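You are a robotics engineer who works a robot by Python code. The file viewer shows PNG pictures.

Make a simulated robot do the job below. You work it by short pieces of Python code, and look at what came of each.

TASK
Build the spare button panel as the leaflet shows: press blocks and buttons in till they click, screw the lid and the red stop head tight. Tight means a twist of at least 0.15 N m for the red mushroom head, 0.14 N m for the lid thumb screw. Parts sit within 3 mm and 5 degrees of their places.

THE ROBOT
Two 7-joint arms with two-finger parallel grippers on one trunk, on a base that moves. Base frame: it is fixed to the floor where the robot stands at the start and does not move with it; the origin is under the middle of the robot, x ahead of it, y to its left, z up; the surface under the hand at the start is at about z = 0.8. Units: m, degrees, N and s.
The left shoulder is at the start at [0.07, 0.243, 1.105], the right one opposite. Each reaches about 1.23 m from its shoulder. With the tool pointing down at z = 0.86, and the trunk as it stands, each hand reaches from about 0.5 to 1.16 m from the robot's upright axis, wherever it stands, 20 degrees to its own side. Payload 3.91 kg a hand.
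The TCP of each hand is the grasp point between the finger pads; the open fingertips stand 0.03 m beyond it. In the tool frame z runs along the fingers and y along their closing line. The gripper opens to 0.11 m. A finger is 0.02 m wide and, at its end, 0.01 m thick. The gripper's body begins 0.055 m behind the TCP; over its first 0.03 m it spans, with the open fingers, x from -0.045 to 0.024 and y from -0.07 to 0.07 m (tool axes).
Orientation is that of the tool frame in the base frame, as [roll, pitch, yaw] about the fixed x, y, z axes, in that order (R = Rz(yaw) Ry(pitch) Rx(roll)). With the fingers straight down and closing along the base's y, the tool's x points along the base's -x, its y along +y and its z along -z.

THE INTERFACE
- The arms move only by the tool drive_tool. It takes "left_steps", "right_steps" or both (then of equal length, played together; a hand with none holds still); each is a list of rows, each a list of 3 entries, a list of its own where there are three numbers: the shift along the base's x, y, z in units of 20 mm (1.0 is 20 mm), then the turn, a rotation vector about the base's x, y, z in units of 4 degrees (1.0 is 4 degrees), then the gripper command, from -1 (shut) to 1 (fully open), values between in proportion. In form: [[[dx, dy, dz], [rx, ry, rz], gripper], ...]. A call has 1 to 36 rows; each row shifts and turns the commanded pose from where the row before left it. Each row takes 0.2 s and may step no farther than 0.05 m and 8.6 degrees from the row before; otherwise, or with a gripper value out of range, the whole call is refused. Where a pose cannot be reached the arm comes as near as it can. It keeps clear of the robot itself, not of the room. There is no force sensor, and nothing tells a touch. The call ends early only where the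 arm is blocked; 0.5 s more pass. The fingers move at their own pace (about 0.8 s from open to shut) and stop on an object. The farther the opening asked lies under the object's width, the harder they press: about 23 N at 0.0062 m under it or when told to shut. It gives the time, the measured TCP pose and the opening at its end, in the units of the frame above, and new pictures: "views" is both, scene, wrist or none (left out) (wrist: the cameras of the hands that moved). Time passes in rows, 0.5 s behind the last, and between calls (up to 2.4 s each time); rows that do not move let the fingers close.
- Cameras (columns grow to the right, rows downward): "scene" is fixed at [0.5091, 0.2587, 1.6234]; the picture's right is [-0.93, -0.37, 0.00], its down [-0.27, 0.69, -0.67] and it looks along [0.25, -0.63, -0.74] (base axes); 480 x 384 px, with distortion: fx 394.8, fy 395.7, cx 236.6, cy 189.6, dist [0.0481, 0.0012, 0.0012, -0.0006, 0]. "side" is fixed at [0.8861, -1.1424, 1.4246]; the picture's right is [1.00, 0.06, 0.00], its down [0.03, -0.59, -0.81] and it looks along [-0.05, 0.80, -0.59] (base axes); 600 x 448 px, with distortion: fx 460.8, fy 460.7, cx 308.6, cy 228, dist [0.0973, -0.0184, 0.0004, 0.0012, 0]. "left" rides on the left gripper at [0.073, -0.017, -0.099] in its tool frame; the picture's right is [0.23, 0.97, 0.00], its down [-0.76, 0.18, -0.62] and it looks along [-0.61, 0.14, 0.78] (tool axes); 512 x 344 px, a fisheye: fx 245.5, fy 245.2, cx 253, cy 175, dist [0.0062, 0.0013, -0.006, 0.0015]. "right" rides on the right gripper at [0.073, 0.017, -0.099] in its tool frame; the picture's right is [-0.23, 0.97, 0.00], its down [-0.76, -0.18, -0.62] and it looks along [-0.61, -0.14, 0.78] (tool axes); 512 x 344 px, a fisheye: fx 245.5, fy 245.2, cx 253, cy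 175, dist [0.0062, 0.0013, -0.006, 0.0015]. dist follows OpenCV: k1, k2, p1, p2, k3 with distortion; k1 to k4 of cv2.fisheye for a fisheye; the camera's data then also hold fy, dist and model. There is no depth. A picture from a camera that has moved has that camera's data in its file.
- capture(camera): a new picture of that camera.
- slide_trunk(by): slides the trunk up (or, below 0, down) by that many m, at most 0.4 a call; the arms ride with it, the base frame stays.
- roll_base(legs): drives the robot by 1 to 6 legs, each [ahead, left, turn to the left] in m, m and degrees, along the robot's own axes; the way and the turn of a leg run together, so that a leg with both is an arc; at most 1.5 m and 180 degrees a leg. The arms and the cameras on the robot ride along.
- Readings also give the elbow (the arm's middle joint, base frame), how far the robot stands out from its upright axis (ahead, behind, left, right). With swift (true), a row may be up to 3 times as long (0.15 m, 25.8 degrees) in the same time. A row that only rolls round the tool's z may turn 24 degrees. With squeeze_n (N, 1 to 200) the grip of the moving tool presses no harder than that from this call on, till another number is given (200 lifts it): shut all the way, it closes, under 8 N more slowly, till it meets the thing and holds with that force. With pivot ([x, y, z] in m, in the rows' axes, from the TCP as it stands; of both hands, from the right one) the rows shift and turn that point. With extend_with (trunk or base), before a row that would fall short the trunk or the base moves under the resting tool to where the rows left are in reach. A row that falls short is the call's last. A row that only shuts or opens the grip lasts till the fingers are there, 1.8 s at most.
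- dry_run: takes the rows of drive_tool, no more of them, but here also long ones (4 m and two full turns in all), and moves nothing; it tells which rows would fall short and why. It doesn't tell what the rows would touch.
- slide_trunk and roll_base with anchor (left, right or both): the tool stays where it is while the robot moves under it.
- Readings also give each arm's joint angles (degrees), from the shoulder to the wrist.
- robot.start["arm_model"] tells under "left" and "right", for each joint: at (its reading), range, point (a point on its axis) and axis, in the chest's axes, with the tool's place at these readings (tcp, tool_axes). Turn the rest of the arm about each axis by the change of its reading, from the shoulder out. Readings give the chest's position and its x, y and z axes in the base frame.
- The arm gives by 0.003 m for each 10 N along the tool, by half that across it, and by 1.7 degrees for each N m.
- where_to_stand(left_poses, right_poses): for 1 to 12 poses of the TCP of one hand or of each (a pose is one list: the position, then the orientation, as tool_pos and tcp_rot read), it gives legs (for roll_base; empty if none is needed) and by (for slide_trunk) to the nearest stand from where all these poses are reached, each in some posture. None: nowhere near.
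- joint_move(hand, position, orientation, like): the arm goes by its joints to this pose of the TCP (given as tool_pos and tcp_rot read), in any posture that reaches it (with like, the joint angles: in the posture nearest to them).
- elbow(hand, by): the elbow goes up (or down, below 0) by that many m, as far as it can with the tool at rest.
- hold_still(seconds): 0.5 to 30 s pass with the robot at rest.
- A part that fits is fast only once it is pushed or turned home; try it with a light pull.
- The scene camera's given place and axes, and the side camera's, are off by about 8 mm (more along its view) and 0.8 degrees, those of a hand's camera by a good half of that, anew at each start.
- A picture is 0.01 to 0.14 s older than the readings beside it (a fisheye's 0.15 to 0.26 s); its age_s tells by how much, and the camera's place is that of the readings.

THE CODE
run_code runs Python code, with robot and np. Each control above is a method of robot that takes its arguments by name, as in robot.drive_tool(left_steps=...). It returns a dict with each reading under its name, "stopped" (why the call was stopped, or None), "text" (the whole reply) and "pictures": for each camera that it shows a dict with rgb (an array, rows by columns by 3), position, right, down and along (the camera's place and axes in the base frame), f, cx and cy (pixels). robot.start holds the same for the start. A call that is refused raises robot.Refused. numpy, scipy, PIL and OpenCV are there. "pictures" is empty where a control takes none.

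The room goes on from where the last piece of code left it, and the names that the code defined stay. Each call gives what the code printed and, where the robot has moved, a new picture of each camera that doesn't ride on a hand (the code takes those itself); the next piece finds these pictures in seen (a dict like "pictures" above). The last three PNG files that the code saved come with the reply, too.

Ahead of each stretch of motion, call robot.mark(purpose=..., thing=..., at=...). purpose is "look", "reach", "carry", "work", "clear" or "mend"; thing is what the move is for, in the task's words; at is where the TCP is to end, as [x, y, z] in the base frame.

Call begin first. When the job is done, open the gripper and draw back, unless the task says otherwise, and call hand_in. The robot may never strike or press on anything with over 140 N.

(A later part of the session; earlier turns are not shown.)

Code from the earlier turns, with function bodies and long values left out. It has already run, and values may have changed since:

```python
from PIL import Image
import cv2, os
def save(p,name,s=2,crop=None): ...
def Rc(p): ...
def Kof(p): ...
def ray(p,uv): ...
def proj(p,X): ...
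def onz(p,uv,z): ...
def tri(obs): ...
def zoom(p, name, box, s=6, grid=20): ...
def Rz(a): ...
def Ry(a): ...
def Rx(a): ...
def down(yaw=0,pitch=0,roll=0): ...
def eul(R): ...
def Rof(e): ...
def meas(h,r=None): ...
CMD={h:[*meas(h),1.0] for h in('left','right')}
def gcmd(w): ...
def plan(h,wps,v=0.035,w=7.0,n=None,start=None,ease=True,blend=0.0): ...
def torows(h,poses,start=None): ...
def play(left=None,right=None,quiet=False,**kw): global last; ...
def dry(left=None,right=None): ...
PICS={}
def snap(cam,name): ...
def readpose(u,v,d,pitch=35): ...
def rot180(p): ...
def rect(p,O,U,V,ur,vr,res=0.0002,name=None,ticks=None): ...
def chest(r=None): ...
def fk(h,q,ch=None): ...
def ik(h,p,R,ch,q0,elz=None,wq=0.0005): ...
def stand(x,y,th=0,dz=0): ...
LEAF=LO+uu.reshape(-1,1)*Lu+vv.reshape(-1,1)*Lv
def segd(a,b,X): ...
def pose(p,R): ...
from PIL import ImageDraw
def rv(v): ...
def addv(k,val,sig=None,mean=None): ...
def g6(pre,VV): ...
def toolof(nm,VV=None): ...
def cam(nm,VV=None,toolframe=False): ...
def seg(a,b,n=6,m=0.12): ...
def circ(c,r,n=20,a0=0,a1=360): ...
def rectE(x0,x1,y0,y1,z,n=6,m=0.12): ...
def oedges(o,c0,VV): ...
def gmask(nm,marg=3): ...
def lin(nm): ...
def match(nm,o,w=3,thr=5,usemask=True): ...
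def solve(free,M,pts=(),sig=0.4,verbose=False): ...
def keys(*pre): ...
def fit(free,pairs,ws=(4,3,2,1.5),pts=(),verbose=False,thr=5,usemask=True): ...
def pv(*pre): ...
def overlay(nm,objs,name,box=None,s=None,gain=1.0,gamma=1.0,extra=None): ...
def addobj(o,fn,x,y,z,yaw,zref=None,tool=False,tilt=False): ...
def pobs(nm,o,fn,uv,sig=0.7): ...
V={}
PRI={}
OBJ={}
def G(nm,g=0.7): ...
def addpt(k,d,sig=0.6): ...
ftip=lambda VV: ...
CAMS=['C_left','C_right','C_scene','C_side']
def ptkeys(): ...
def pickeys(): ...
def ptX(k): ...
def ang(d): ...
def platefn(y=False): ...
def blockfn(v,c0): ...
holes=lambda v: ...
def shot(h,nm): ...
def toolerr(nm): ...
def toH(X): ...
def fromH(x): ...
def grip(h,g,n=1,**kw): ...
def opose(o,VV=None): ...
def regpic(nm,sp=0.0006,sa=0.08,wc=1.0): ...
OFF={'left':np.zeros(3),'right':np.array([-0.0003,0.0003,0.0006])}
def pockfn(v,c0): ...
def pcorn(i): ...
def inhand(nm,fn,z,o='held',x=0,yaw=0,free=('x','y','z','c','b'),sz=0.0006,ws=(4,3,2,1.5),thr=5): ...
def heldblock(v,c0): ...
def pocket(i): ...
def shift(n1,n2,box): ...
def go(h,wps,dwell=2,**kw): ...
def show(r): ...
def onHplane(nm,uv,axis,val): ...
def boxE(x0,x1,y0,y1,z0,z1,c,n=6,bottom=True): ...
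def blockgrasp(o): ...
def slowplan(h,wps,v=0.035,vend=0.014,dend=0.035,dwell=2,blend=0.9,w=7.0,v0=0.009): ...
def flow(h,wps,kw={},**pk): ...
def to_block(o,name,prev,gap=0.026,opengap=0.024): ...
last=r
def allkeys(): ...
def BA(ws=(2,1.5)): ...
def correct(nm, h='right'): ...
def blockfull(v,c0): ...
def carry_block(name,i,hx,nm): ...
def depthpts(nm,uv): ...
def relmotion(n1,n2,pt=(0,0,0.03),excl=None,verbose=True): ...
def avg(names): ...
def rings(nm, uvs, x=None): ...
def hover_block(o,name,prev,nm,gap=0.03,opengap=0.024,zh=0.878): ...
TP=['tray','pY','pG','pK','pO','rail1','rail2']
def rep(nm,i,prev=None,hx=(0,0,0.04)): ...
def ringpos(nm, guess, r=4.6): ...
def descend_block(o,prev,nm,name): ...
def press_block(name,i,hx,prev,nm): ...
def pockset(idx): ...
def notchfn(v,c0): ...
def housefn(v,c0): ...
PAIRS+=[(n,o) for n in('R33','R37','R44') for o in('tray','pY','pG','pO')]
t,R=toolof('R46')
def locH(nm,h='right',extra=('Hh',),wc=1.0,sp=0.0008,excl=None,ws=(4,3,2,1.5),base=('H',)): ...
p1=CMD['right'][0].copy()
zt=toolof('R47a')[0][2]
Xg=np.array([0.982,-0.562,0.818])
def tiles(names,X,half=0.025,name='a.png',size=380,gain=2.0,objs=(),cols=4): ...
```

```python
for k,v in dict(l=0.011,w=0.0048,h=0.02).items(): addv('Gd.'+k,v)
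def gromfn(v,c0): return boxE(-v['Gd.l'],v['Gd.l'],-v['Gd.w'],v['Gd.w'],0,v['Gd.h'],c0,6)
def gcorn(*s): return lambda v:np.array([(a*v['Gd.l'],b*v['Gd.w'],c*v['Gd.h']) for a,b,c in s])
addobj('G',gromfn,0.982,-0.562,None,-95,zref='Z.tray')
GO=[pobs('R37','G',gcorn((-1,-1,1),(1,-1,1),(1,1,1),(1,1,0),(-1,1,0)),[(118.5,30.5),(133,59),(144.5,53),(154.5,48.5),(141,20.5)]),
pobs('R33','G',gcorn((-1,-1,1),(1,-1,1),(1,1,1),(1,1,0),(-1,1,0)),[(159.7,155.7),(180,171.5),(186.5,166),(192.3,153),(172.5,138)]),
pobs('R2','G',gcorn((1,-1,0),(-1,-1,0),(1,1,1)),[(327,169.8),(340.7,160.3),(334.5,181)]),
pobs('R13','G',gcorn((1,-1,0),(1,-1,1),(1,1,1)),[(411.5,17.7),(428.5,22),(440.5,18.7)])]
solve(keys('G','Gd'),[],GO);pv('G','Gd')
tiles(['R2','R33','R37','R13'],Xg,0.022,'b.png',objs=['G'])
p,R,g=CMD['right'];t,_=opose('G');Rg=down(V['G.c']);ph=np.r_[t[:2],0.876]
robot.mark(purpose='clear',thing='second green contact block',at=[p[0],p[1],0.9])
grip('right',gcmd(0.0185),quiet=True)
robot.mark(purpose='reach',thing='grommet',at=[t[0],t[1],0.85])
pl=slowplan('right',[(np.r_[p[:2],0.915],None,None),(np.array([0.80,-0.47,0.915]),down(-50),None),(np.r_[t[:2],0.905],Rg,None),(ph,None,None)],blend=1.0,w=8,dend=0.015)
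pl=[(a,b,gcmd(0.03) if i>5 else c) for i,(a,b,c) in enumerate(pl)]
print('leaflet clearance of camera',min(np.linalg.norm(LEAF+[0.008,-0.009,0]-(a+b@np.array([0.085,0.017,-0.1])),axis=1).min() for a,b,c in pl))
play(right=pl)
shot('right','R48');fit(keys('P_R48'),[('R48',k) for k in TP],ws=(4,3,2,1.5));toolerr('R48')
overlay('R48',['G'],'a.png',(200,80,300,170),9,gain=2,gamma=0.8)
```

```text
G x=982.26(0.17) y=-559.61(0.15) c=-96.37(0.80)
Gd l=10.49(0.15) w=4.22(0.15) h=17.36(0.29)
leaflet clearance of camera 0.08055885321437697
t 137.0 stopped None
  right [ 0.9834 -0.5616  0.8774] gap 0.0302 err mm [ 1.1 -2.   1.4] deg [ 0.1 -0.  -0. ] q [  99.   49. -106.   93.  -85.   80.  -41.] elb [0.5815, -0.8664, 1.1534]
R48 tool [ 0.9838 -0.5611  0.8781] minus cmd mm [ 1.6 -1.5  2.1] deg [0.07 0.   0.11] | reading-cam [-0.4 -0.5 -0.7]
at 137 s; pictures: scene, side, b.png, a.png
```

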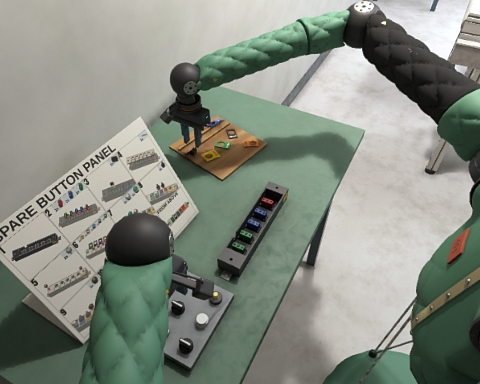

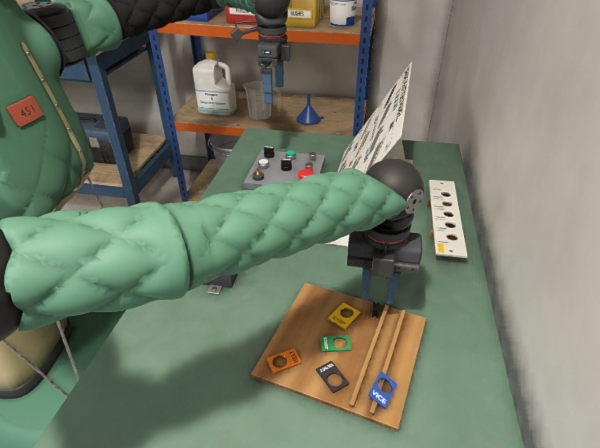

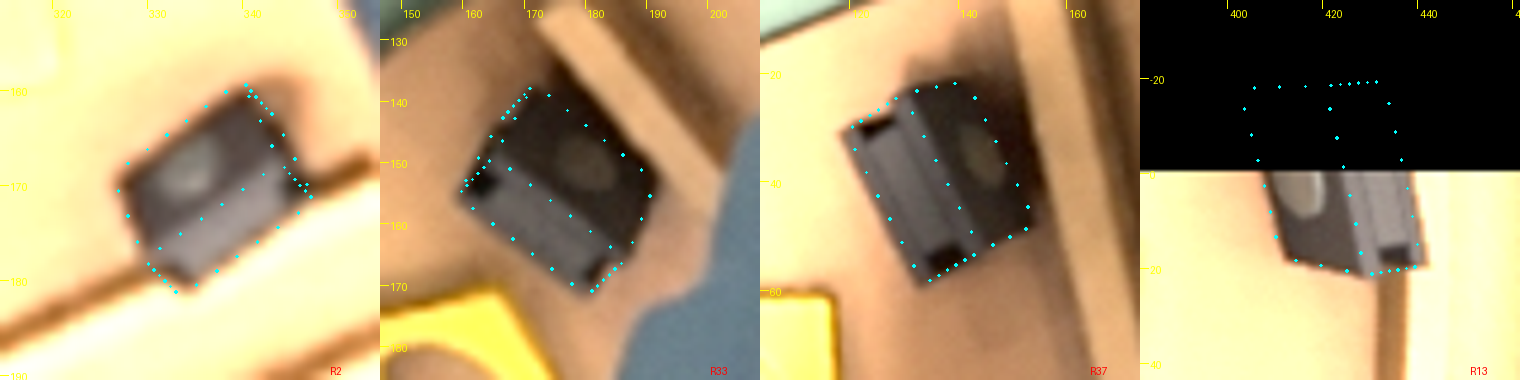

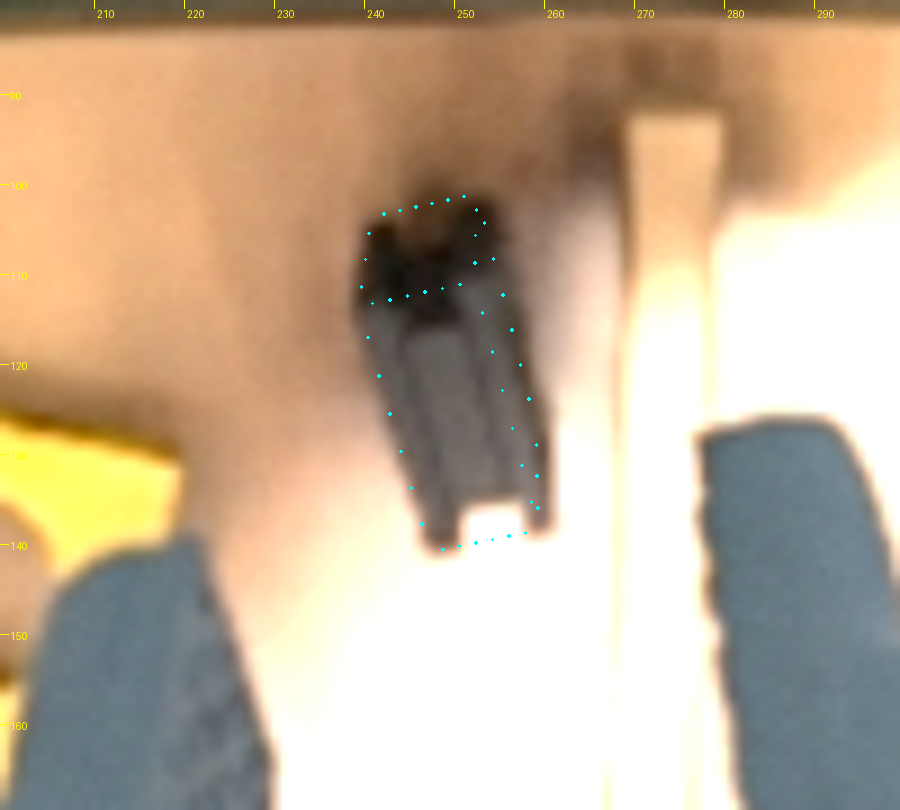

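```python
addv('Gd.wl',0.0075);addv('Gd.g',0.0023);V['Gd.w']=0.0047;V['Gd.h']=0.018
def gromfn(v,c0):
    l,w,h,wl,g=[v['Gd.'+k] for k in('l','w','h','wl','g')]
    E=[seg((-l,s*w,h),(l,s*w,h),8) for s in(1,-1)]+[seg((s*wl,-g,h),(s*wl,g,h),3,0.3) for s in(1,-1)]
    E+=[seg((l,s*g,h),(l,s*w,h),2,0.35) for s in(1,-1)]+[seg((-l,s*g,0),(-l,s*w,0),2,0.35) for s in(1,-1)]
    s=1 if c0[1]>0 else -1
    E+=[seg((-l,-s*w,0),(-l,-s*w,h),5),seg((-l,s*w,0),(l,s*w,0),8)]
    return E
OBJ['G']['fn']=gromfn
fit(keys('G','Gd'),[(n,'G') for n in('R48','R37','R33','R34')],ws=(2,1.5,1.5),pts=[dict(m,sig=2.0) for m in GO]);pv('G','Gd')
t,R=opose('G');pg=np.array([t[0],t[1],V['Z.tray']+0.0386])-correct('R48')+[0,0,0.0005]
go('right',[(pg,down(V['G.c']),None)],v=0.012)
shot('right','R49');fit(keys('P_R49'),[('R49',k) for k in TP],ws=(4,3,2,1.5));toolerr('R49')
tt,RR=toolof('R49');hx=RR.T@(t-tt);print(hx)
inhand('R49',gromfn,hx[2],free=('x','y','c'),x=hx[0])
overlay('R49',['held'],'a.png',(200,95,300,185),9,gain=2,gamma=0.8)
```

```text
G x=982.65(0.07) y=-559.65(0.06) c=-95.90(0.40)
Gd l=10.58(0.07) w=5.06(0.05) h=18.05(0.13) wl=7.69(0.09) g=9.88(9.90)
t 138.5 stopped None
  right [ 0.9829 -0.5586  0.847 ] gap 0.0302 err mm [ 1.8 -0.5  0.2] deg [ 0.1 -0.   0.2] q [  98.   48. -108.   93.  -85.   78.  -42.] elb [0.587, -0.8631, 1.1463]
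R49 tool [ 0.9826 -0.5582  0.8474] minus cmd mm [ 1.5 -0.1  0.6] deg [0.04 0.03 0.19] | reading-cam [ 0.3 -0.4 -0.4]
[-0.0015  0.0002  0.0377]
held x=-1.16(0.18) y=0.04(0.07) c=0.69(0.59) z=37.69(0.43) a=0.00(0.00) b=0.00(0.40)
at 139 s; pictures: scene, side, a.png
```

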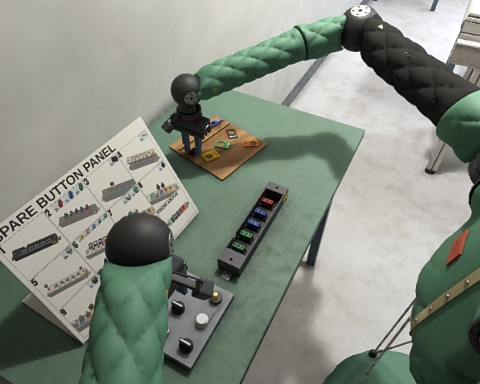

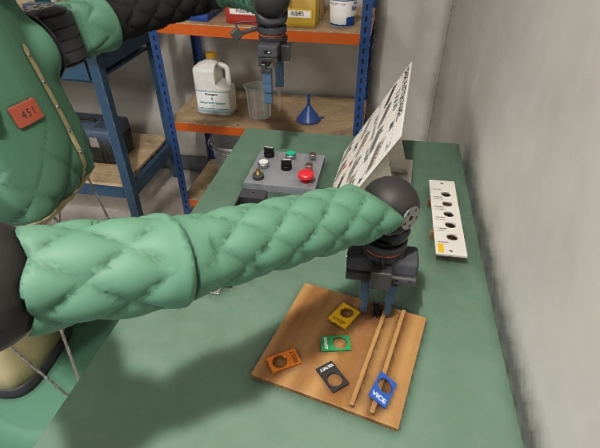

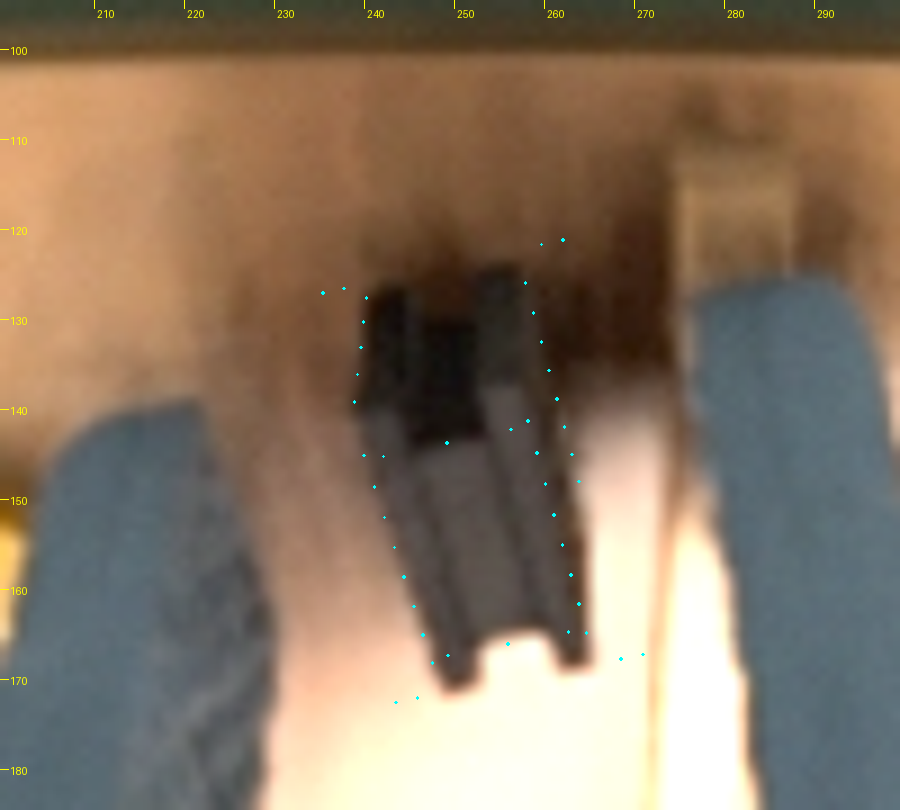

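```python
V['Gd.g']=0.0023;V['Gd.w']=0.0048
hxG=np.array([-0.0013,0,0.0377]);RG=down(V['H.c']-90)
notch=fromH([0.0273,0.0627,0]);tgt=notch-RG@hxG+[0,0,0.003]-OFF['right']
robot.mark(purpose='carry',thing='grommet',at=list(map(float,tgt-[0,0,0.021])))
grip('right',-1,quiet=True);print(last['right_finger_gap'])
p=CMD['right'][0]
flow('right',[(np.r_[p[:2],0.9],None,None),(np.array([0.80,-0.47,0.92]),None,None),(np.r_[tgt[:2],0.92],RG,None),(tgt,None,None)],blend=0.8,dend=0.02)
t,R=locH('R50',excl=[(236,118,266,175)]);print(toH(t+R@hxG))
overlay('R50',['H','Hh'],'a.png',(100,0,400,260),4,gain=1.5,gamma=0.8)
zoom(np.clip(255*(PICS['R50']['rgb']/255.*2)**0.8,0,255),'b.png',(210,90,300,190),9,10)
```

```text
0.0094
t 143.0 stopped None
  right [ 0.7397 -0.2967  0.883 ] gap 0.0094 err mm [ 3.  -0.9  1.3] deg [-0.2  0.1 -0.1] q [ 102.   37. -106.  124.  -88.   78.    1.] elb [0.65, -0.7802, 1.1815]
R50 tool [ 0.7376 -0.2959  0.8808] minus cmd mm [ 0.9 -0.1 -1. ] deg [-0.23  0.16 -0.03] | reading-cam [ 2.1 -0.8  2.2]
[0.0278 0.0625 0.0018]
at 143 s; pictures: scene, side, a.png, b.png
```

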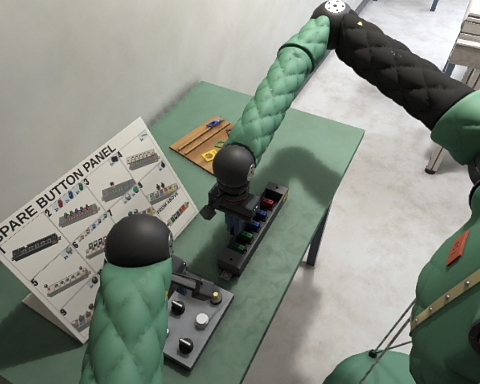

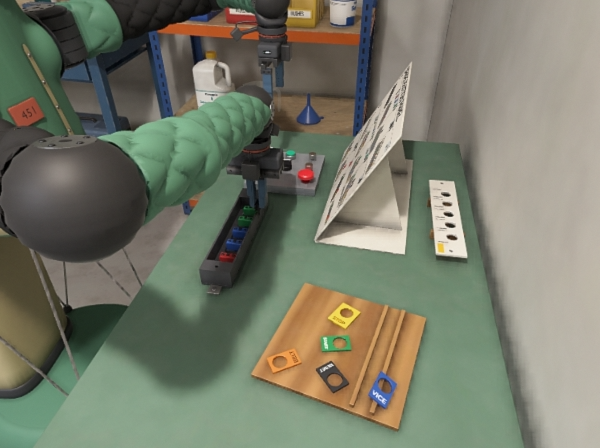

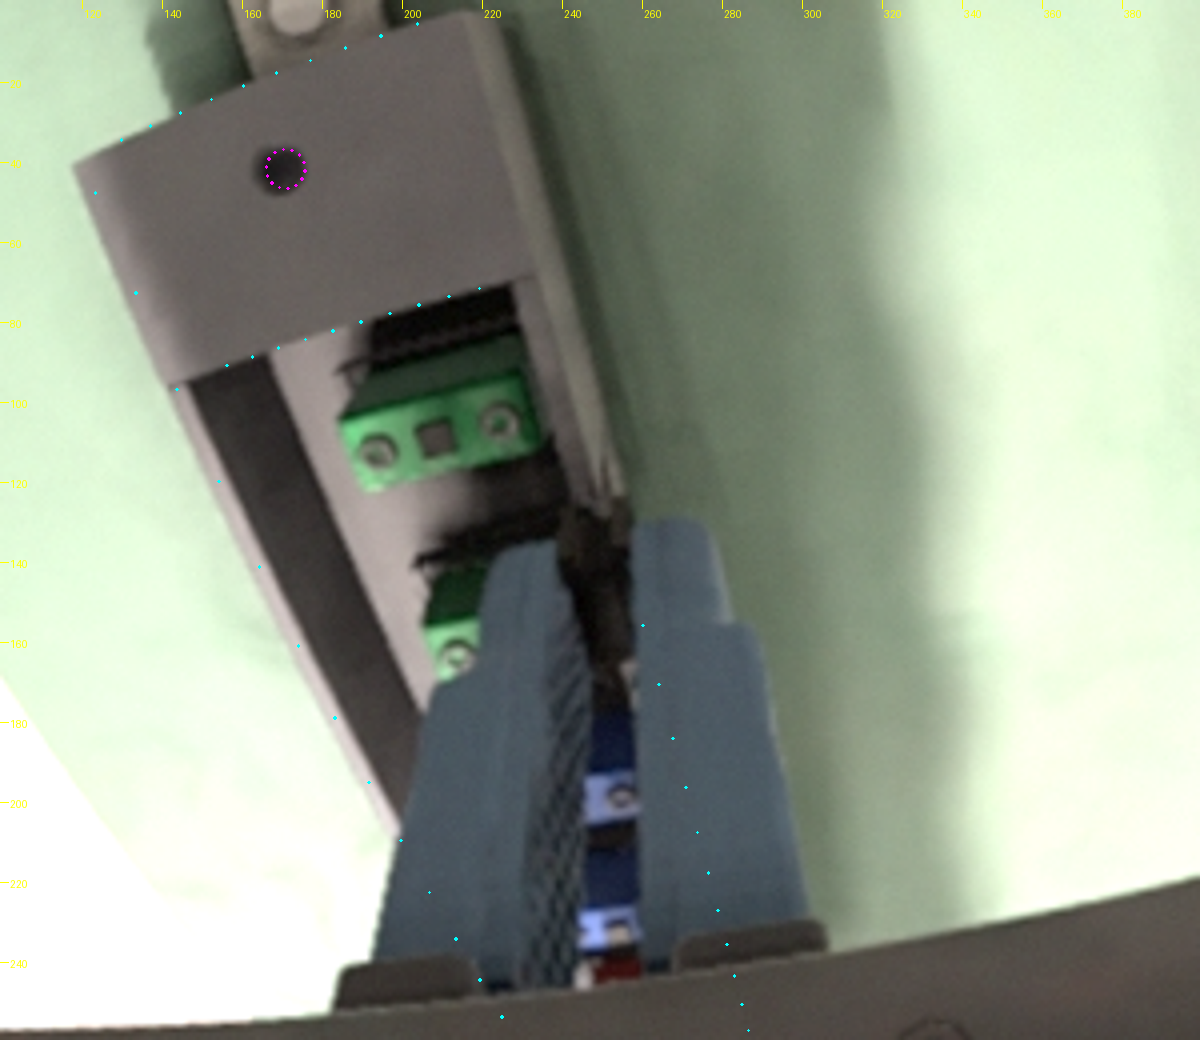

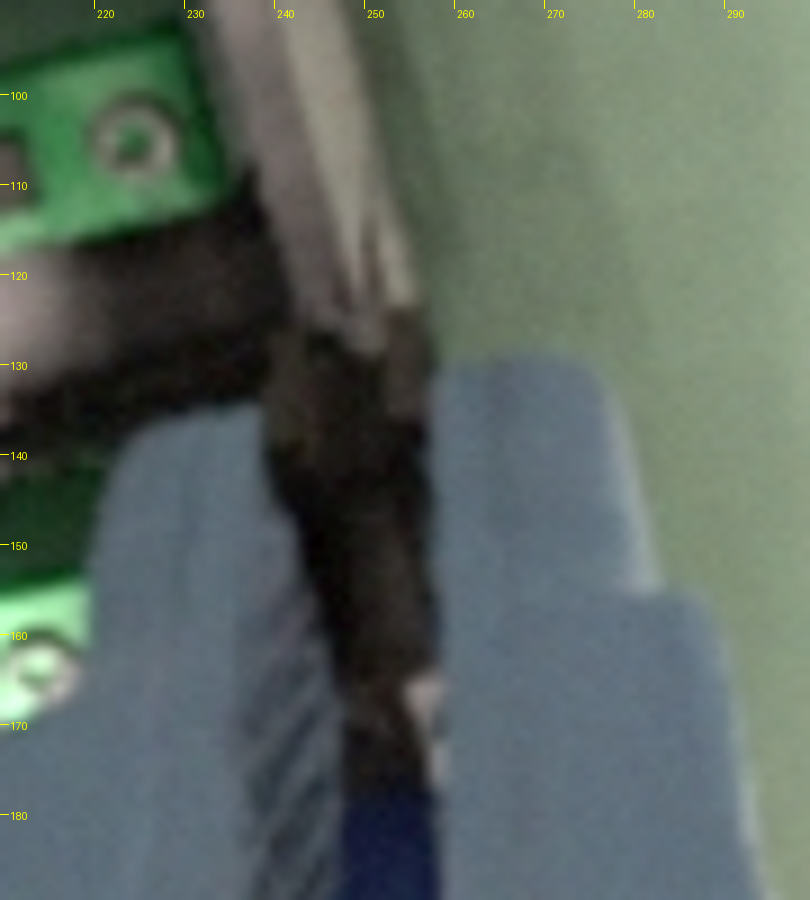

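```python
def ontool(nm,uv,z): return onz(cam(nm,toolframe=True),uv,z)
def edgeu(nm,v,u0,w=3,k=1):
    a=PICS[nm]['rgb'].astype(float)[v-k:v+k+1].mean(0);u=np.arange(u0-w,u0+w,0.1)
    from scipy.interpolate import CubicSpline
    cs=CubicSpline(np.arange(a.shape[0]),a);g=np.linalg.norm(cs(u+0.5)-cs(u-0.5),axis=1);return (round(u[g.argmax()],1),v)
inn=[edgeu('R50',v,u) for v,u in((74,228.5),(80,230),(112,238.3),(118,240))];out=[edgeu('R50',v,u,2) for v,u in((30,224),(50,229.5),(74,236),(90,240.5),(105,244))]
print(inn,out)
print(ontool('R50',inn,0.0395)*1e3);print(ontool('R50',out,0.0395)*1e3)
near=[edgeu('R50',v,u) for v,u in((50,122),(80,135),(140,163),(190,188))];print(near);print(ontool('R50',near,0.0395)*1e3)
print('hole',ontool('R50',[(169.3,41.5)],0.0395)*1e3,'corners',ontool('R50',[(117.5,40.2),(217.7,2.5),(146.3,94.7),(227.3,70.3)],0.0395)*1e3)
print('block rings',ontool('R50',[(193.8,112.7),(224.5,105.3)],0.0395+0.0093)*1e3)
```

```text
[(np.float64(228.1), 74), (np.float64(229.6), 80), (np.float64(238.6), 112), (np.float64(240.9), 118)] [(np.float64(223.0), 30), (np.float64(228.5), 50), (np.float64(235.5), 74), (np.float64(240.3), 90), (np.float64(244.2), 105)]
[[41.6075 -3.7623 39.5   ]
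 [38.0095 -3.906  39.5   ]
 [17.7057 -4.1386 39.5   ]
 [13.5798 -3.8278 39.5   ]]
[[66.1154  0.2044 39.5   ]
 [54.7055  0.0795 39.5   ]
 [40.5812  0.1705 39.5   ]
 [30.7709  0.331  39.5   ]
 [21.2695  0.1702 39.5   ]]
[(np.float64(120.7), 50), (np.float64(133.3), 80), (np.float64(165.9), 140), (np.float64(190.9), 190)]
[[ 75.7124 -59.3824  39.5   ]
 [ 55.575  -59.1632  39.5   ]
 [ 11.0267 -55.5049  39.5   ]
 [-33.7119 -55.4481  39.5   ]]
hole [[ 69.1188 -29.4197  39.5   ]] corners [[ 82.0333 -59.0125  39.5   ]
 [ 81.3257   1.5129  39.5   ]
 [ 44.0272 -54.8905  39.5   ]
 [ 43.7864  -3.6084  39.5   ]]
block rings [[ 20.7344 -33.745   48.8   ]
 [ 20.4712 -13.0724  48.8   ]]
at 143 s; pictures: none, as the robot has not moved
```

```python
def wallmeas(nm,z):
    # wall edges and opening end in the tool frame, by edge fit of a small local model
    def fn(v,c0): return [seg((0.045,0.002,0),(0.078,0.002,0),8,0),seg((0.014,0.002,0),(0.04,0.002,0),8,0),seg((0.034,-0.002,0),(0.042,-0.002,0),4,0),seg((0.012,-0.002,0),(0.019,-0.002,0),4,0),
        seg((0.0446,-0.052,0),(0.0446,-0.005,0),10),seg((0.0825,-0.055,0),(0.0825,-0.002,0),8),seg((0.046,-0.0573,0),(0.08,-0.0573,0),8,0),circ((0.0698,-0.0276,0),0.0036,12)]
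    OBJ['wall']=dict(fn=fn,tool=True);addv('wall.x',V.get('wall.x',-0.0007));addv('wall.y',V.get('wall.y',-0.0018));addv('wall.z',z,0.001);addv('wall.c',0,0.3)
    fit(keys('wall'),[(nm,'wall')],ws=(4,3,2,1.5),thr=3);pv('wall')
wallmeas('R50',0.0395)
p1=CMD['right'][0]+Rz(V['H.c'])@np.array([-0.0012,0.0004,0])
go('right',[(p1,None,None)],n=1,quiet=True)
t,R=locH('R51',excl=[(236,118,266,175)]);V['wall.y']=-0.0003;wallmeas('R51',0.0395);relmotion('R50','R51')
overlay('R51',['wall'],'a.png',(110,0,300,190),5,gain=1.5,gamma=0.8)
```

```text
wall x=-0.52(0.08) y=-1.73(0.10) z=39.28(0.24) c=-0.12(0.12)
R51 tool [ 0.7373 -0.296   0.8806] minus cmd mm [ 1.7 -0.7 -1.1] deg [-0.18  0.1  -0.04] | reading-cam [ 1.  -0.2  1.8]
wall x=-0.45(0.08) y=-1.10(0.10) z=39.58(0.24) c=-0.16(0.12)
rel R50 R51 mm [-0.72 -0.17 -0.34] deg [ 0.19 -0.19 -0.08] n 75 med 0.198
at 144 s; pictures: scene, side, a.png
```

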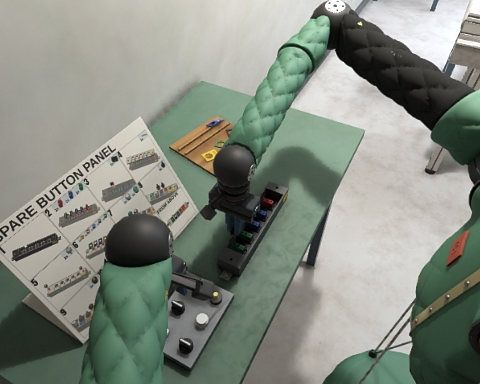

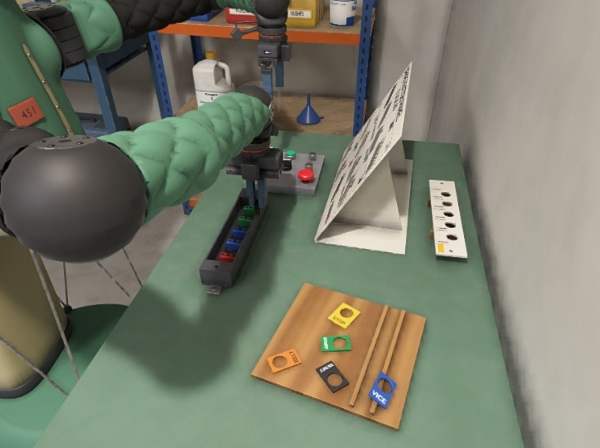

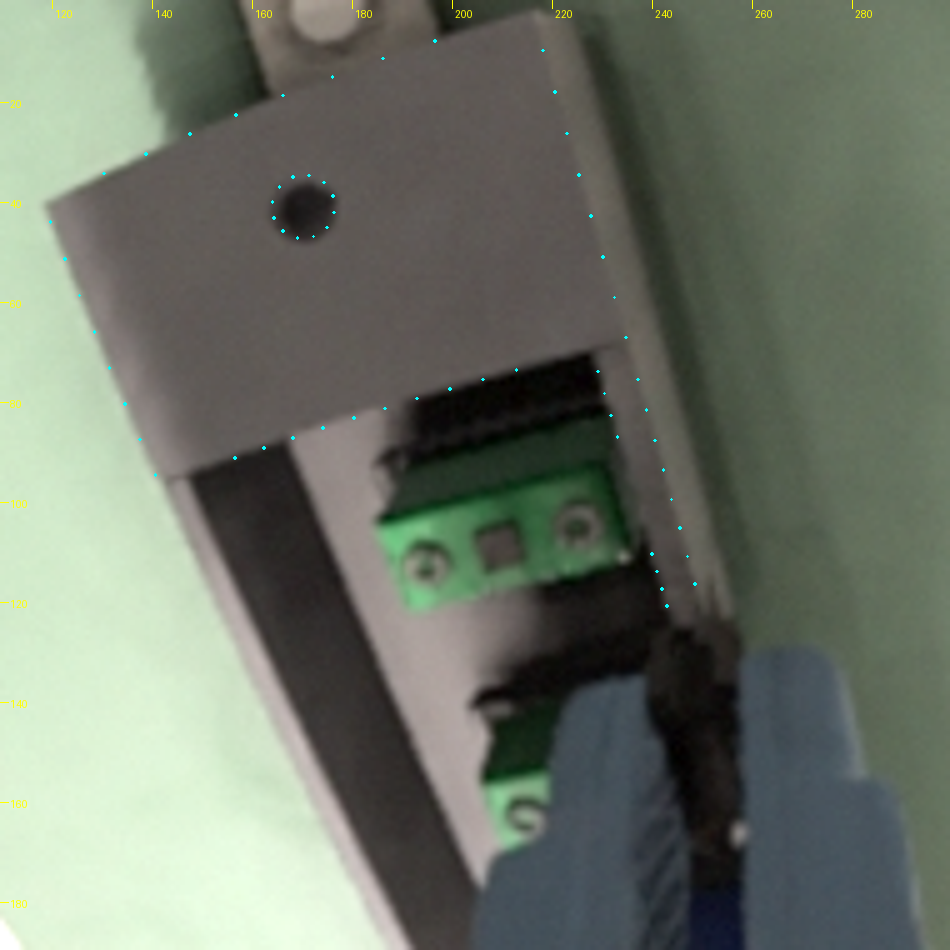

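```python
p1=CMD['right'][0]+Rz(V['H.c'])@np.array([-0.0011,0.0007,-0.0007])
go('right',[(p1,None,None)],n=1,quiet=True)
t,R=locH('R52',excl=[(236,118,266,175)]);V['wall.y']=-0.0;wallmeas('R52',0.039);relmotion('R51','R52')
zoom(np.clip(255*(PICS['R52']['rgb']/255.*3)**0.8,0,255),'b.png',(225,100,275,150),14,10)
```

```text
R52 tool [ 0.7359 -0.2949  0.8804] minus cmd mm [ 1.4 -0.5 -0.6] deg [-0.23  0.14 -0.03] | reading-cam [0.8 0.5 0.1]
wall x=-1.35(0.08) y=0.23(0.10) z=39.35(0.24) c=-0.17(0.12)
rel R51 R52 mm [-1.17  0.9  -0.77] deg [0.01 0.02 0.04] n 75 med 0.14
at 144 s; pictures: scene, side, b.png
```

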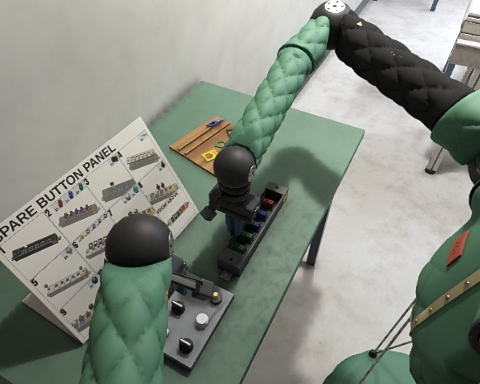

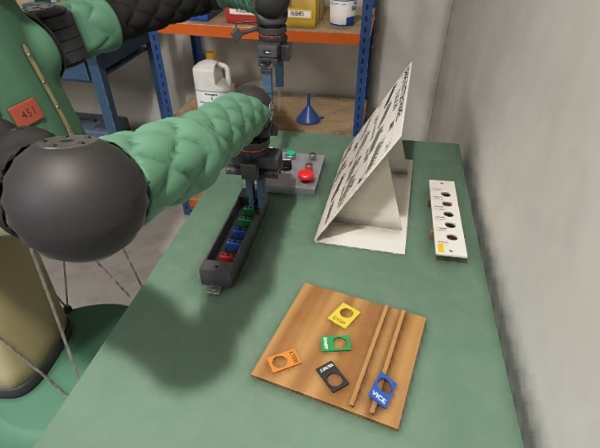

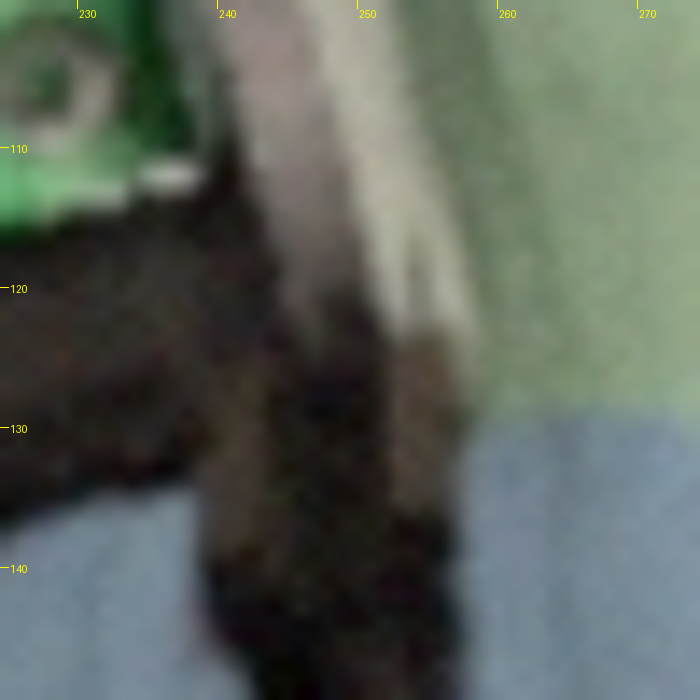

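```python
robot.mark(purpose='work',thing='grommet',at=list(map(float,p1-[0,0,0.0195])))
go('right',[(p1-[0,0,0.006],None,None)],n=2,quiet=True,ease=False)
t,R=locH('R53',excl=[(236,118,266,175)],wc=0);V['wall.x']=-0.0013;wallmeas('R53',0.0335)
if V['wall.z']<0.0352:
    go('right',[(p1-[0,0,0.0235],None,None)],v=0.004,quiet=True,ease=False)
    t,R=locH('R54',excl=[(236,118,266,175)],wc=0);wallmeas('R54',0.0198)
    overlay('R54',['wall'],'a.png',(100,0,300,200),4,gain=2,gamma=0.8)
```

```text
R53 tool [ 0.7363 -0.2942  0.8774] minus cmd mm [1.8 0.2 2.4] deg [0.   0.03 0.19] | reading-cam [ 0.  -1.1  1.4]
wall x=-2.31(0.08) y=0.15(0.11) z=36.85(0.23) c=-0.04(0.13)
at 145 s; pictures: scene, side
```

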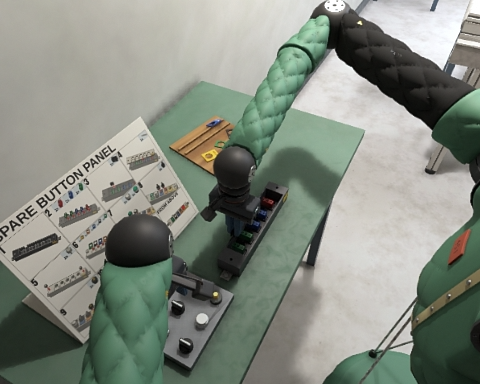

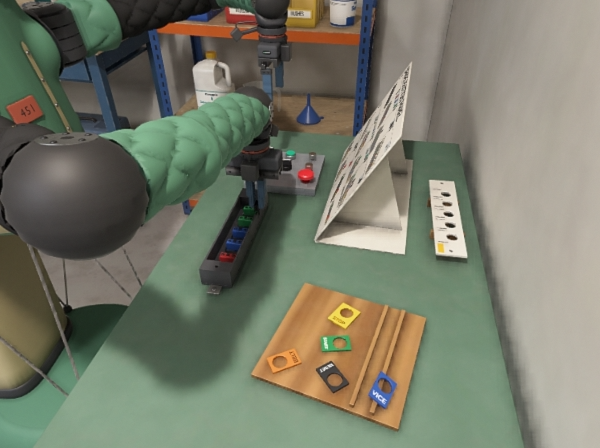

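```python
relmotion('R52','R53')
ims=[Image.fromarray(np.clip(255*(PICS[k]['rgb']/255.*4)**0.7,0,255).astype(np.uint8)).crop((228,105,272,185)).resize((440,800),Image.BICUBIC) for k in('R49','R52','R53')]
W=Image.new('RGB',(1320,800));[W.paste(m,(440*i,0)) for i,m in enumerate(ims)];W.save('a.png')
for n,uv in(('R35',[(350.3,174.5),(376,169.3)]),):
    print(onHplane(n,uv,2,0))
zoom(np.clip(255*(PICS['R35']['rgb']/255.*2)**0.8,0,255),'b.png',(330,140,440,185),12,10)
zoom(np.clip(255*(PICS['R36b']['rgb']/255.*2)**0.8,0,255),'c.png',(335,148,445,193),12,10)
```

```text
rel R52 R53 mm [ 0.13  0.92 -2.41] deg [0.16 0.04 0.11] n 72 med 0.118
[[0.0292 0.0547 0.    ]
 [0.0289 0.0712 0.    ]]
at 145 s; pictures: a.png, b.png, c.png
```

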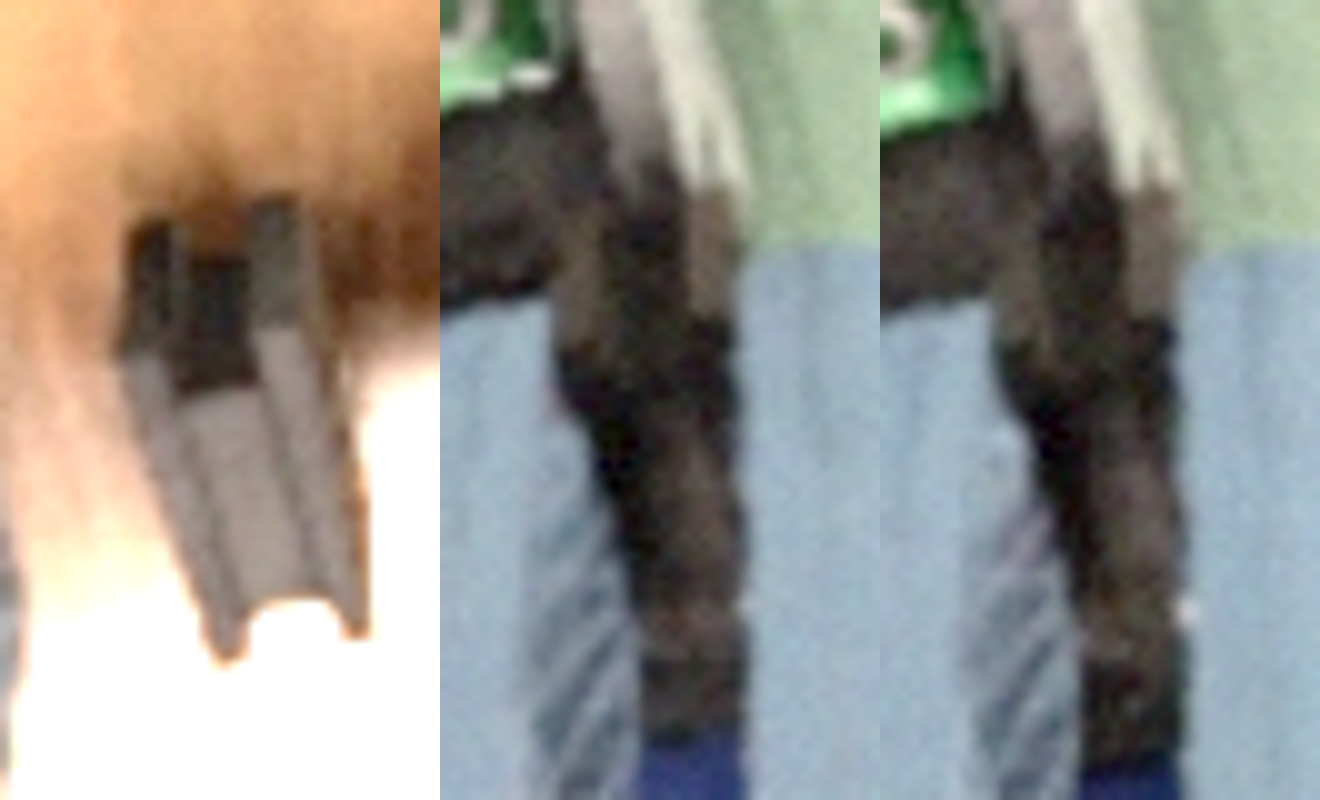

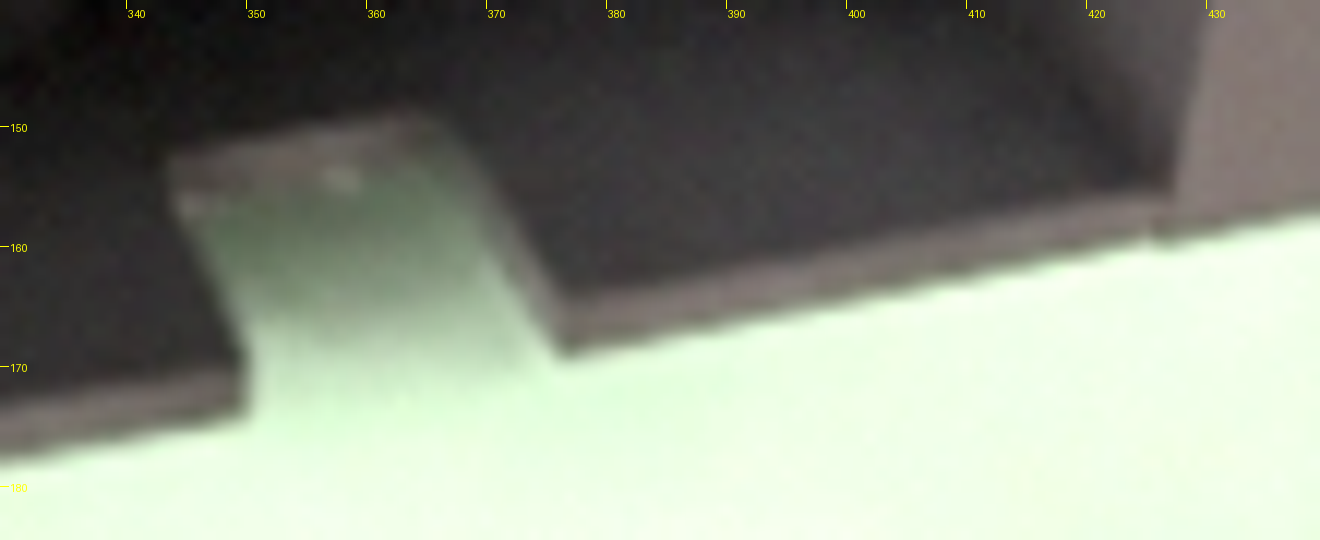

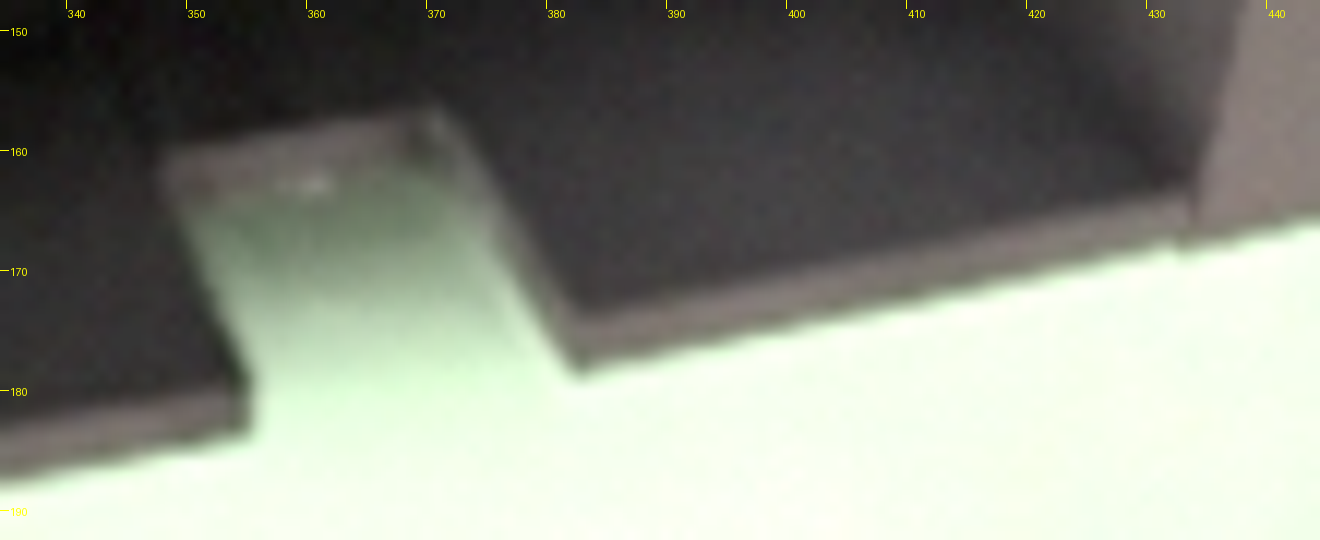

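```python
robot.mark(purpose='mend',thing='grommet',at=list(map(float,p1-[0,0,0.0195])))
p2=CMD['right'][0]+Rz(V['H.c'])@np.array([0,-0.0011,0.0022])
go('right',[(p2,None,None)],n=2,quiet=True,ease=False)
t,R=locH('R54',excl=[(236,118,266,175)],wc=0);wallmeas('R54',0.0365);relmotion('R53','R54')
```

```text
R54 tool [ 0.7362 -0.2957  0.8766] minus cmd mm [ 1.8 -0.2 -0.6] deg [-0.29 -0.01 -0.03] | reading-cam [-0.   0.8  1.7]
wall x=-0.54(0.09) y=-0.39(0.11) z=35.64(0.24) c=-0.21(0.13)
rel R53 R54 mm [ 0.3  -1.8  -1.54] deg [-0.01  0.11 -0.13] n 84 med 0.153
at 146 s; pictures: scene, side
```

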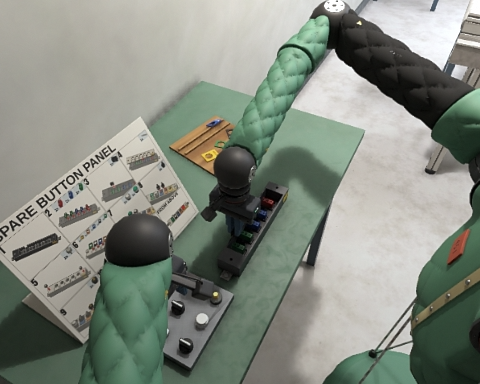

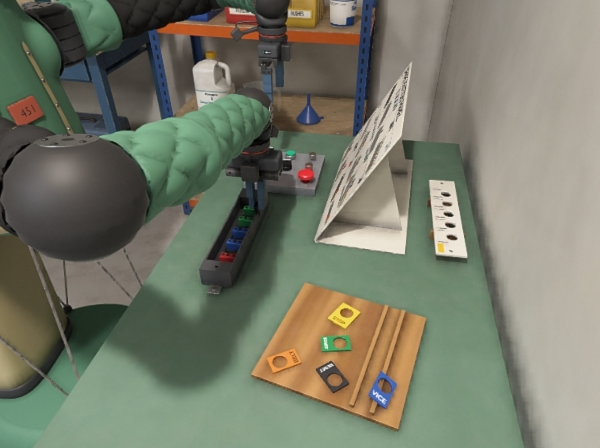

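```python
robot.mark(purpose='work',thing='grommet',at=list(map(float,p2-[0,0,0.0165])))
go('right',[(p2+Rz(V['H.c'])@np.array([-0.0003,0.0002,-0.021]),None,None)],v=0.004,quiet=True,ease=False)
t,R=locH('R55',excl=[(236,118,266,175)],wc=0);wallmeas('R55',0.0195)
overlay('R55',['wall'],'a.png',(100,0,300,200),4,gain=2,gamma=0.8)
```

```text
R55 tool [ 0.737  -0.2959  0.8601] minus cmd mm [ 2.9 -0.6  3.8] deg [-0.17 -0.14 -0.1 ] | reading-cam [ 0.2 -0.6  1.8]
wall x=-0.52(0.08) y=0.56(0.12) z=18.76(0.18) c=-0.22(0.13)
at 148 s; pictures: scene, side, a.png
```

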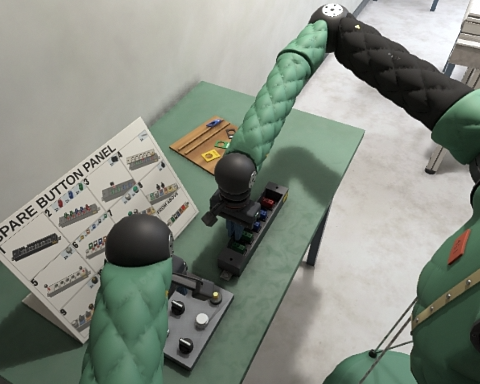

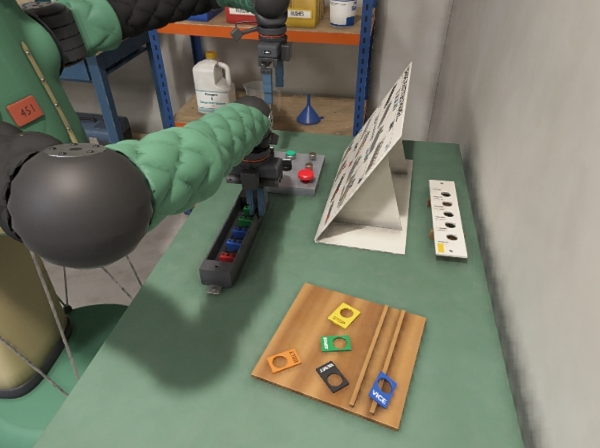

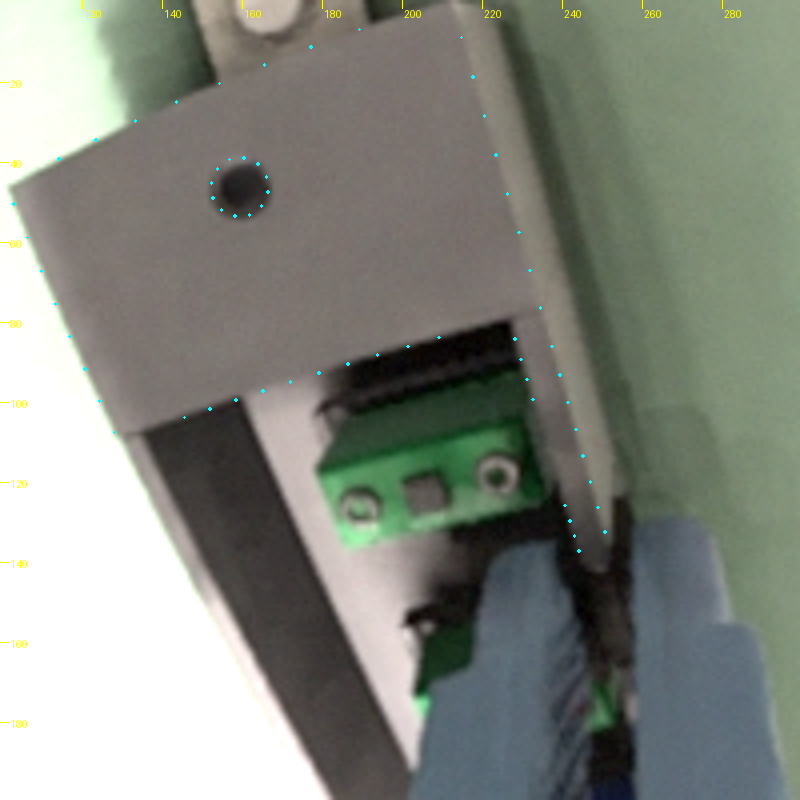

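```python
p3=CMD['right'][0].copy();p3[2]=0.8606
go('right',[(p3,None,None)],n=3,quiet=True)
t,R=locH('R56',excl=[(236,118,266,175)],wc=0);wallmeas('R56',0.019)
for k,v in dict(w=0.0297,l=0.1457,t=0.004,r=0.0113,hx=0.006).items(): addv('Ld.'+k,v,0.002)
HY=[0.0843,0.0424,0.0003,-0.0417,-0.0856]
for i,y in enumerate(HY): addv('Ld.y%d'%(i+1),y,0.001)
def lidfn(v,c0):
    w,l=v['Ld.w'],v['Ld.l']
    E=[seg((s*w,-l,0),(s*w,l,0),26,0.03) for s in(1,-1)]+[seg((-w,s*l,0),(w,s*l,0),8) for s in(1,-1)]
    return E+[circ((v['Ld.hx'],v['Ld.y%d'%i],0),v['Ld.r'],14) for i in range(1,6)]
X=onz(cam('sd0'),[(428.7,179.5),(453.5,180.3),(466.6,255.5),(435.4,253.8)],0.818);print(X)
addobj('L',lidfn,*X.mean(0)[:2],0.818,-6)
lc=lambda *s:(lambda v:np.array([(a*v['Ld.w'],b*v['Ld.l'],0) for a,b in s]))
LO_=[pobs('sd0','L',lc((-1,1),(1,1),(1,-1),(-1,-1)),[(428.7,179.5),(453.5,180.3),(466.6,255.5),(435.4,253.8)]),pobs('R2','L',lc((-1,-1),(1,-1)),[(466.5,147.5),(473.5,173)],1.5),pobs('R1','L',lc((-1,-1),(1,-1)),[(469.5,187.5),(462,205)],1.5)]
solve(keys('L'),[],LO_);fit(keys('L'),[(n,'L') for n in('sd0','R1','R2')],ws=(3,2,1.5),pts=LO_);pv('L')
overlay('sd0',['L'],'a.png',(410,170,485,270),8);overlay('R1',['L'],'b.png',(440,150,512,220),9);overlay('R2',['L'],'c.png',(440,80,512,190),7)
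```

```text
R56 tool [ 0.7358 -0.2959  0.8593] minus cmd mm [ 1.7 -0.6 -1.3] deg [-0.01 -0.21  0.16] | reading-cam [ 1.4 -0.6  2.7]
wall x=-0.53(0.08) y=0.43(0.12) z=19.04(0.18) c=-0.19(0.13)
[[ 1.144  -0.104   0.818 ]
 [ 1.2047 -0.1046  0.818 ]
 [ 1.1735 -0.3995  0.818 ]
 [ 1.1128 -0.3983  0.818 ]]
L x=1155.30(0.15) y=-264.28(0.25) c=-5.98(0.08) z=825.62(0.20)
at 149 s; pictures: scene, side, a.png, b.png, c.png
```

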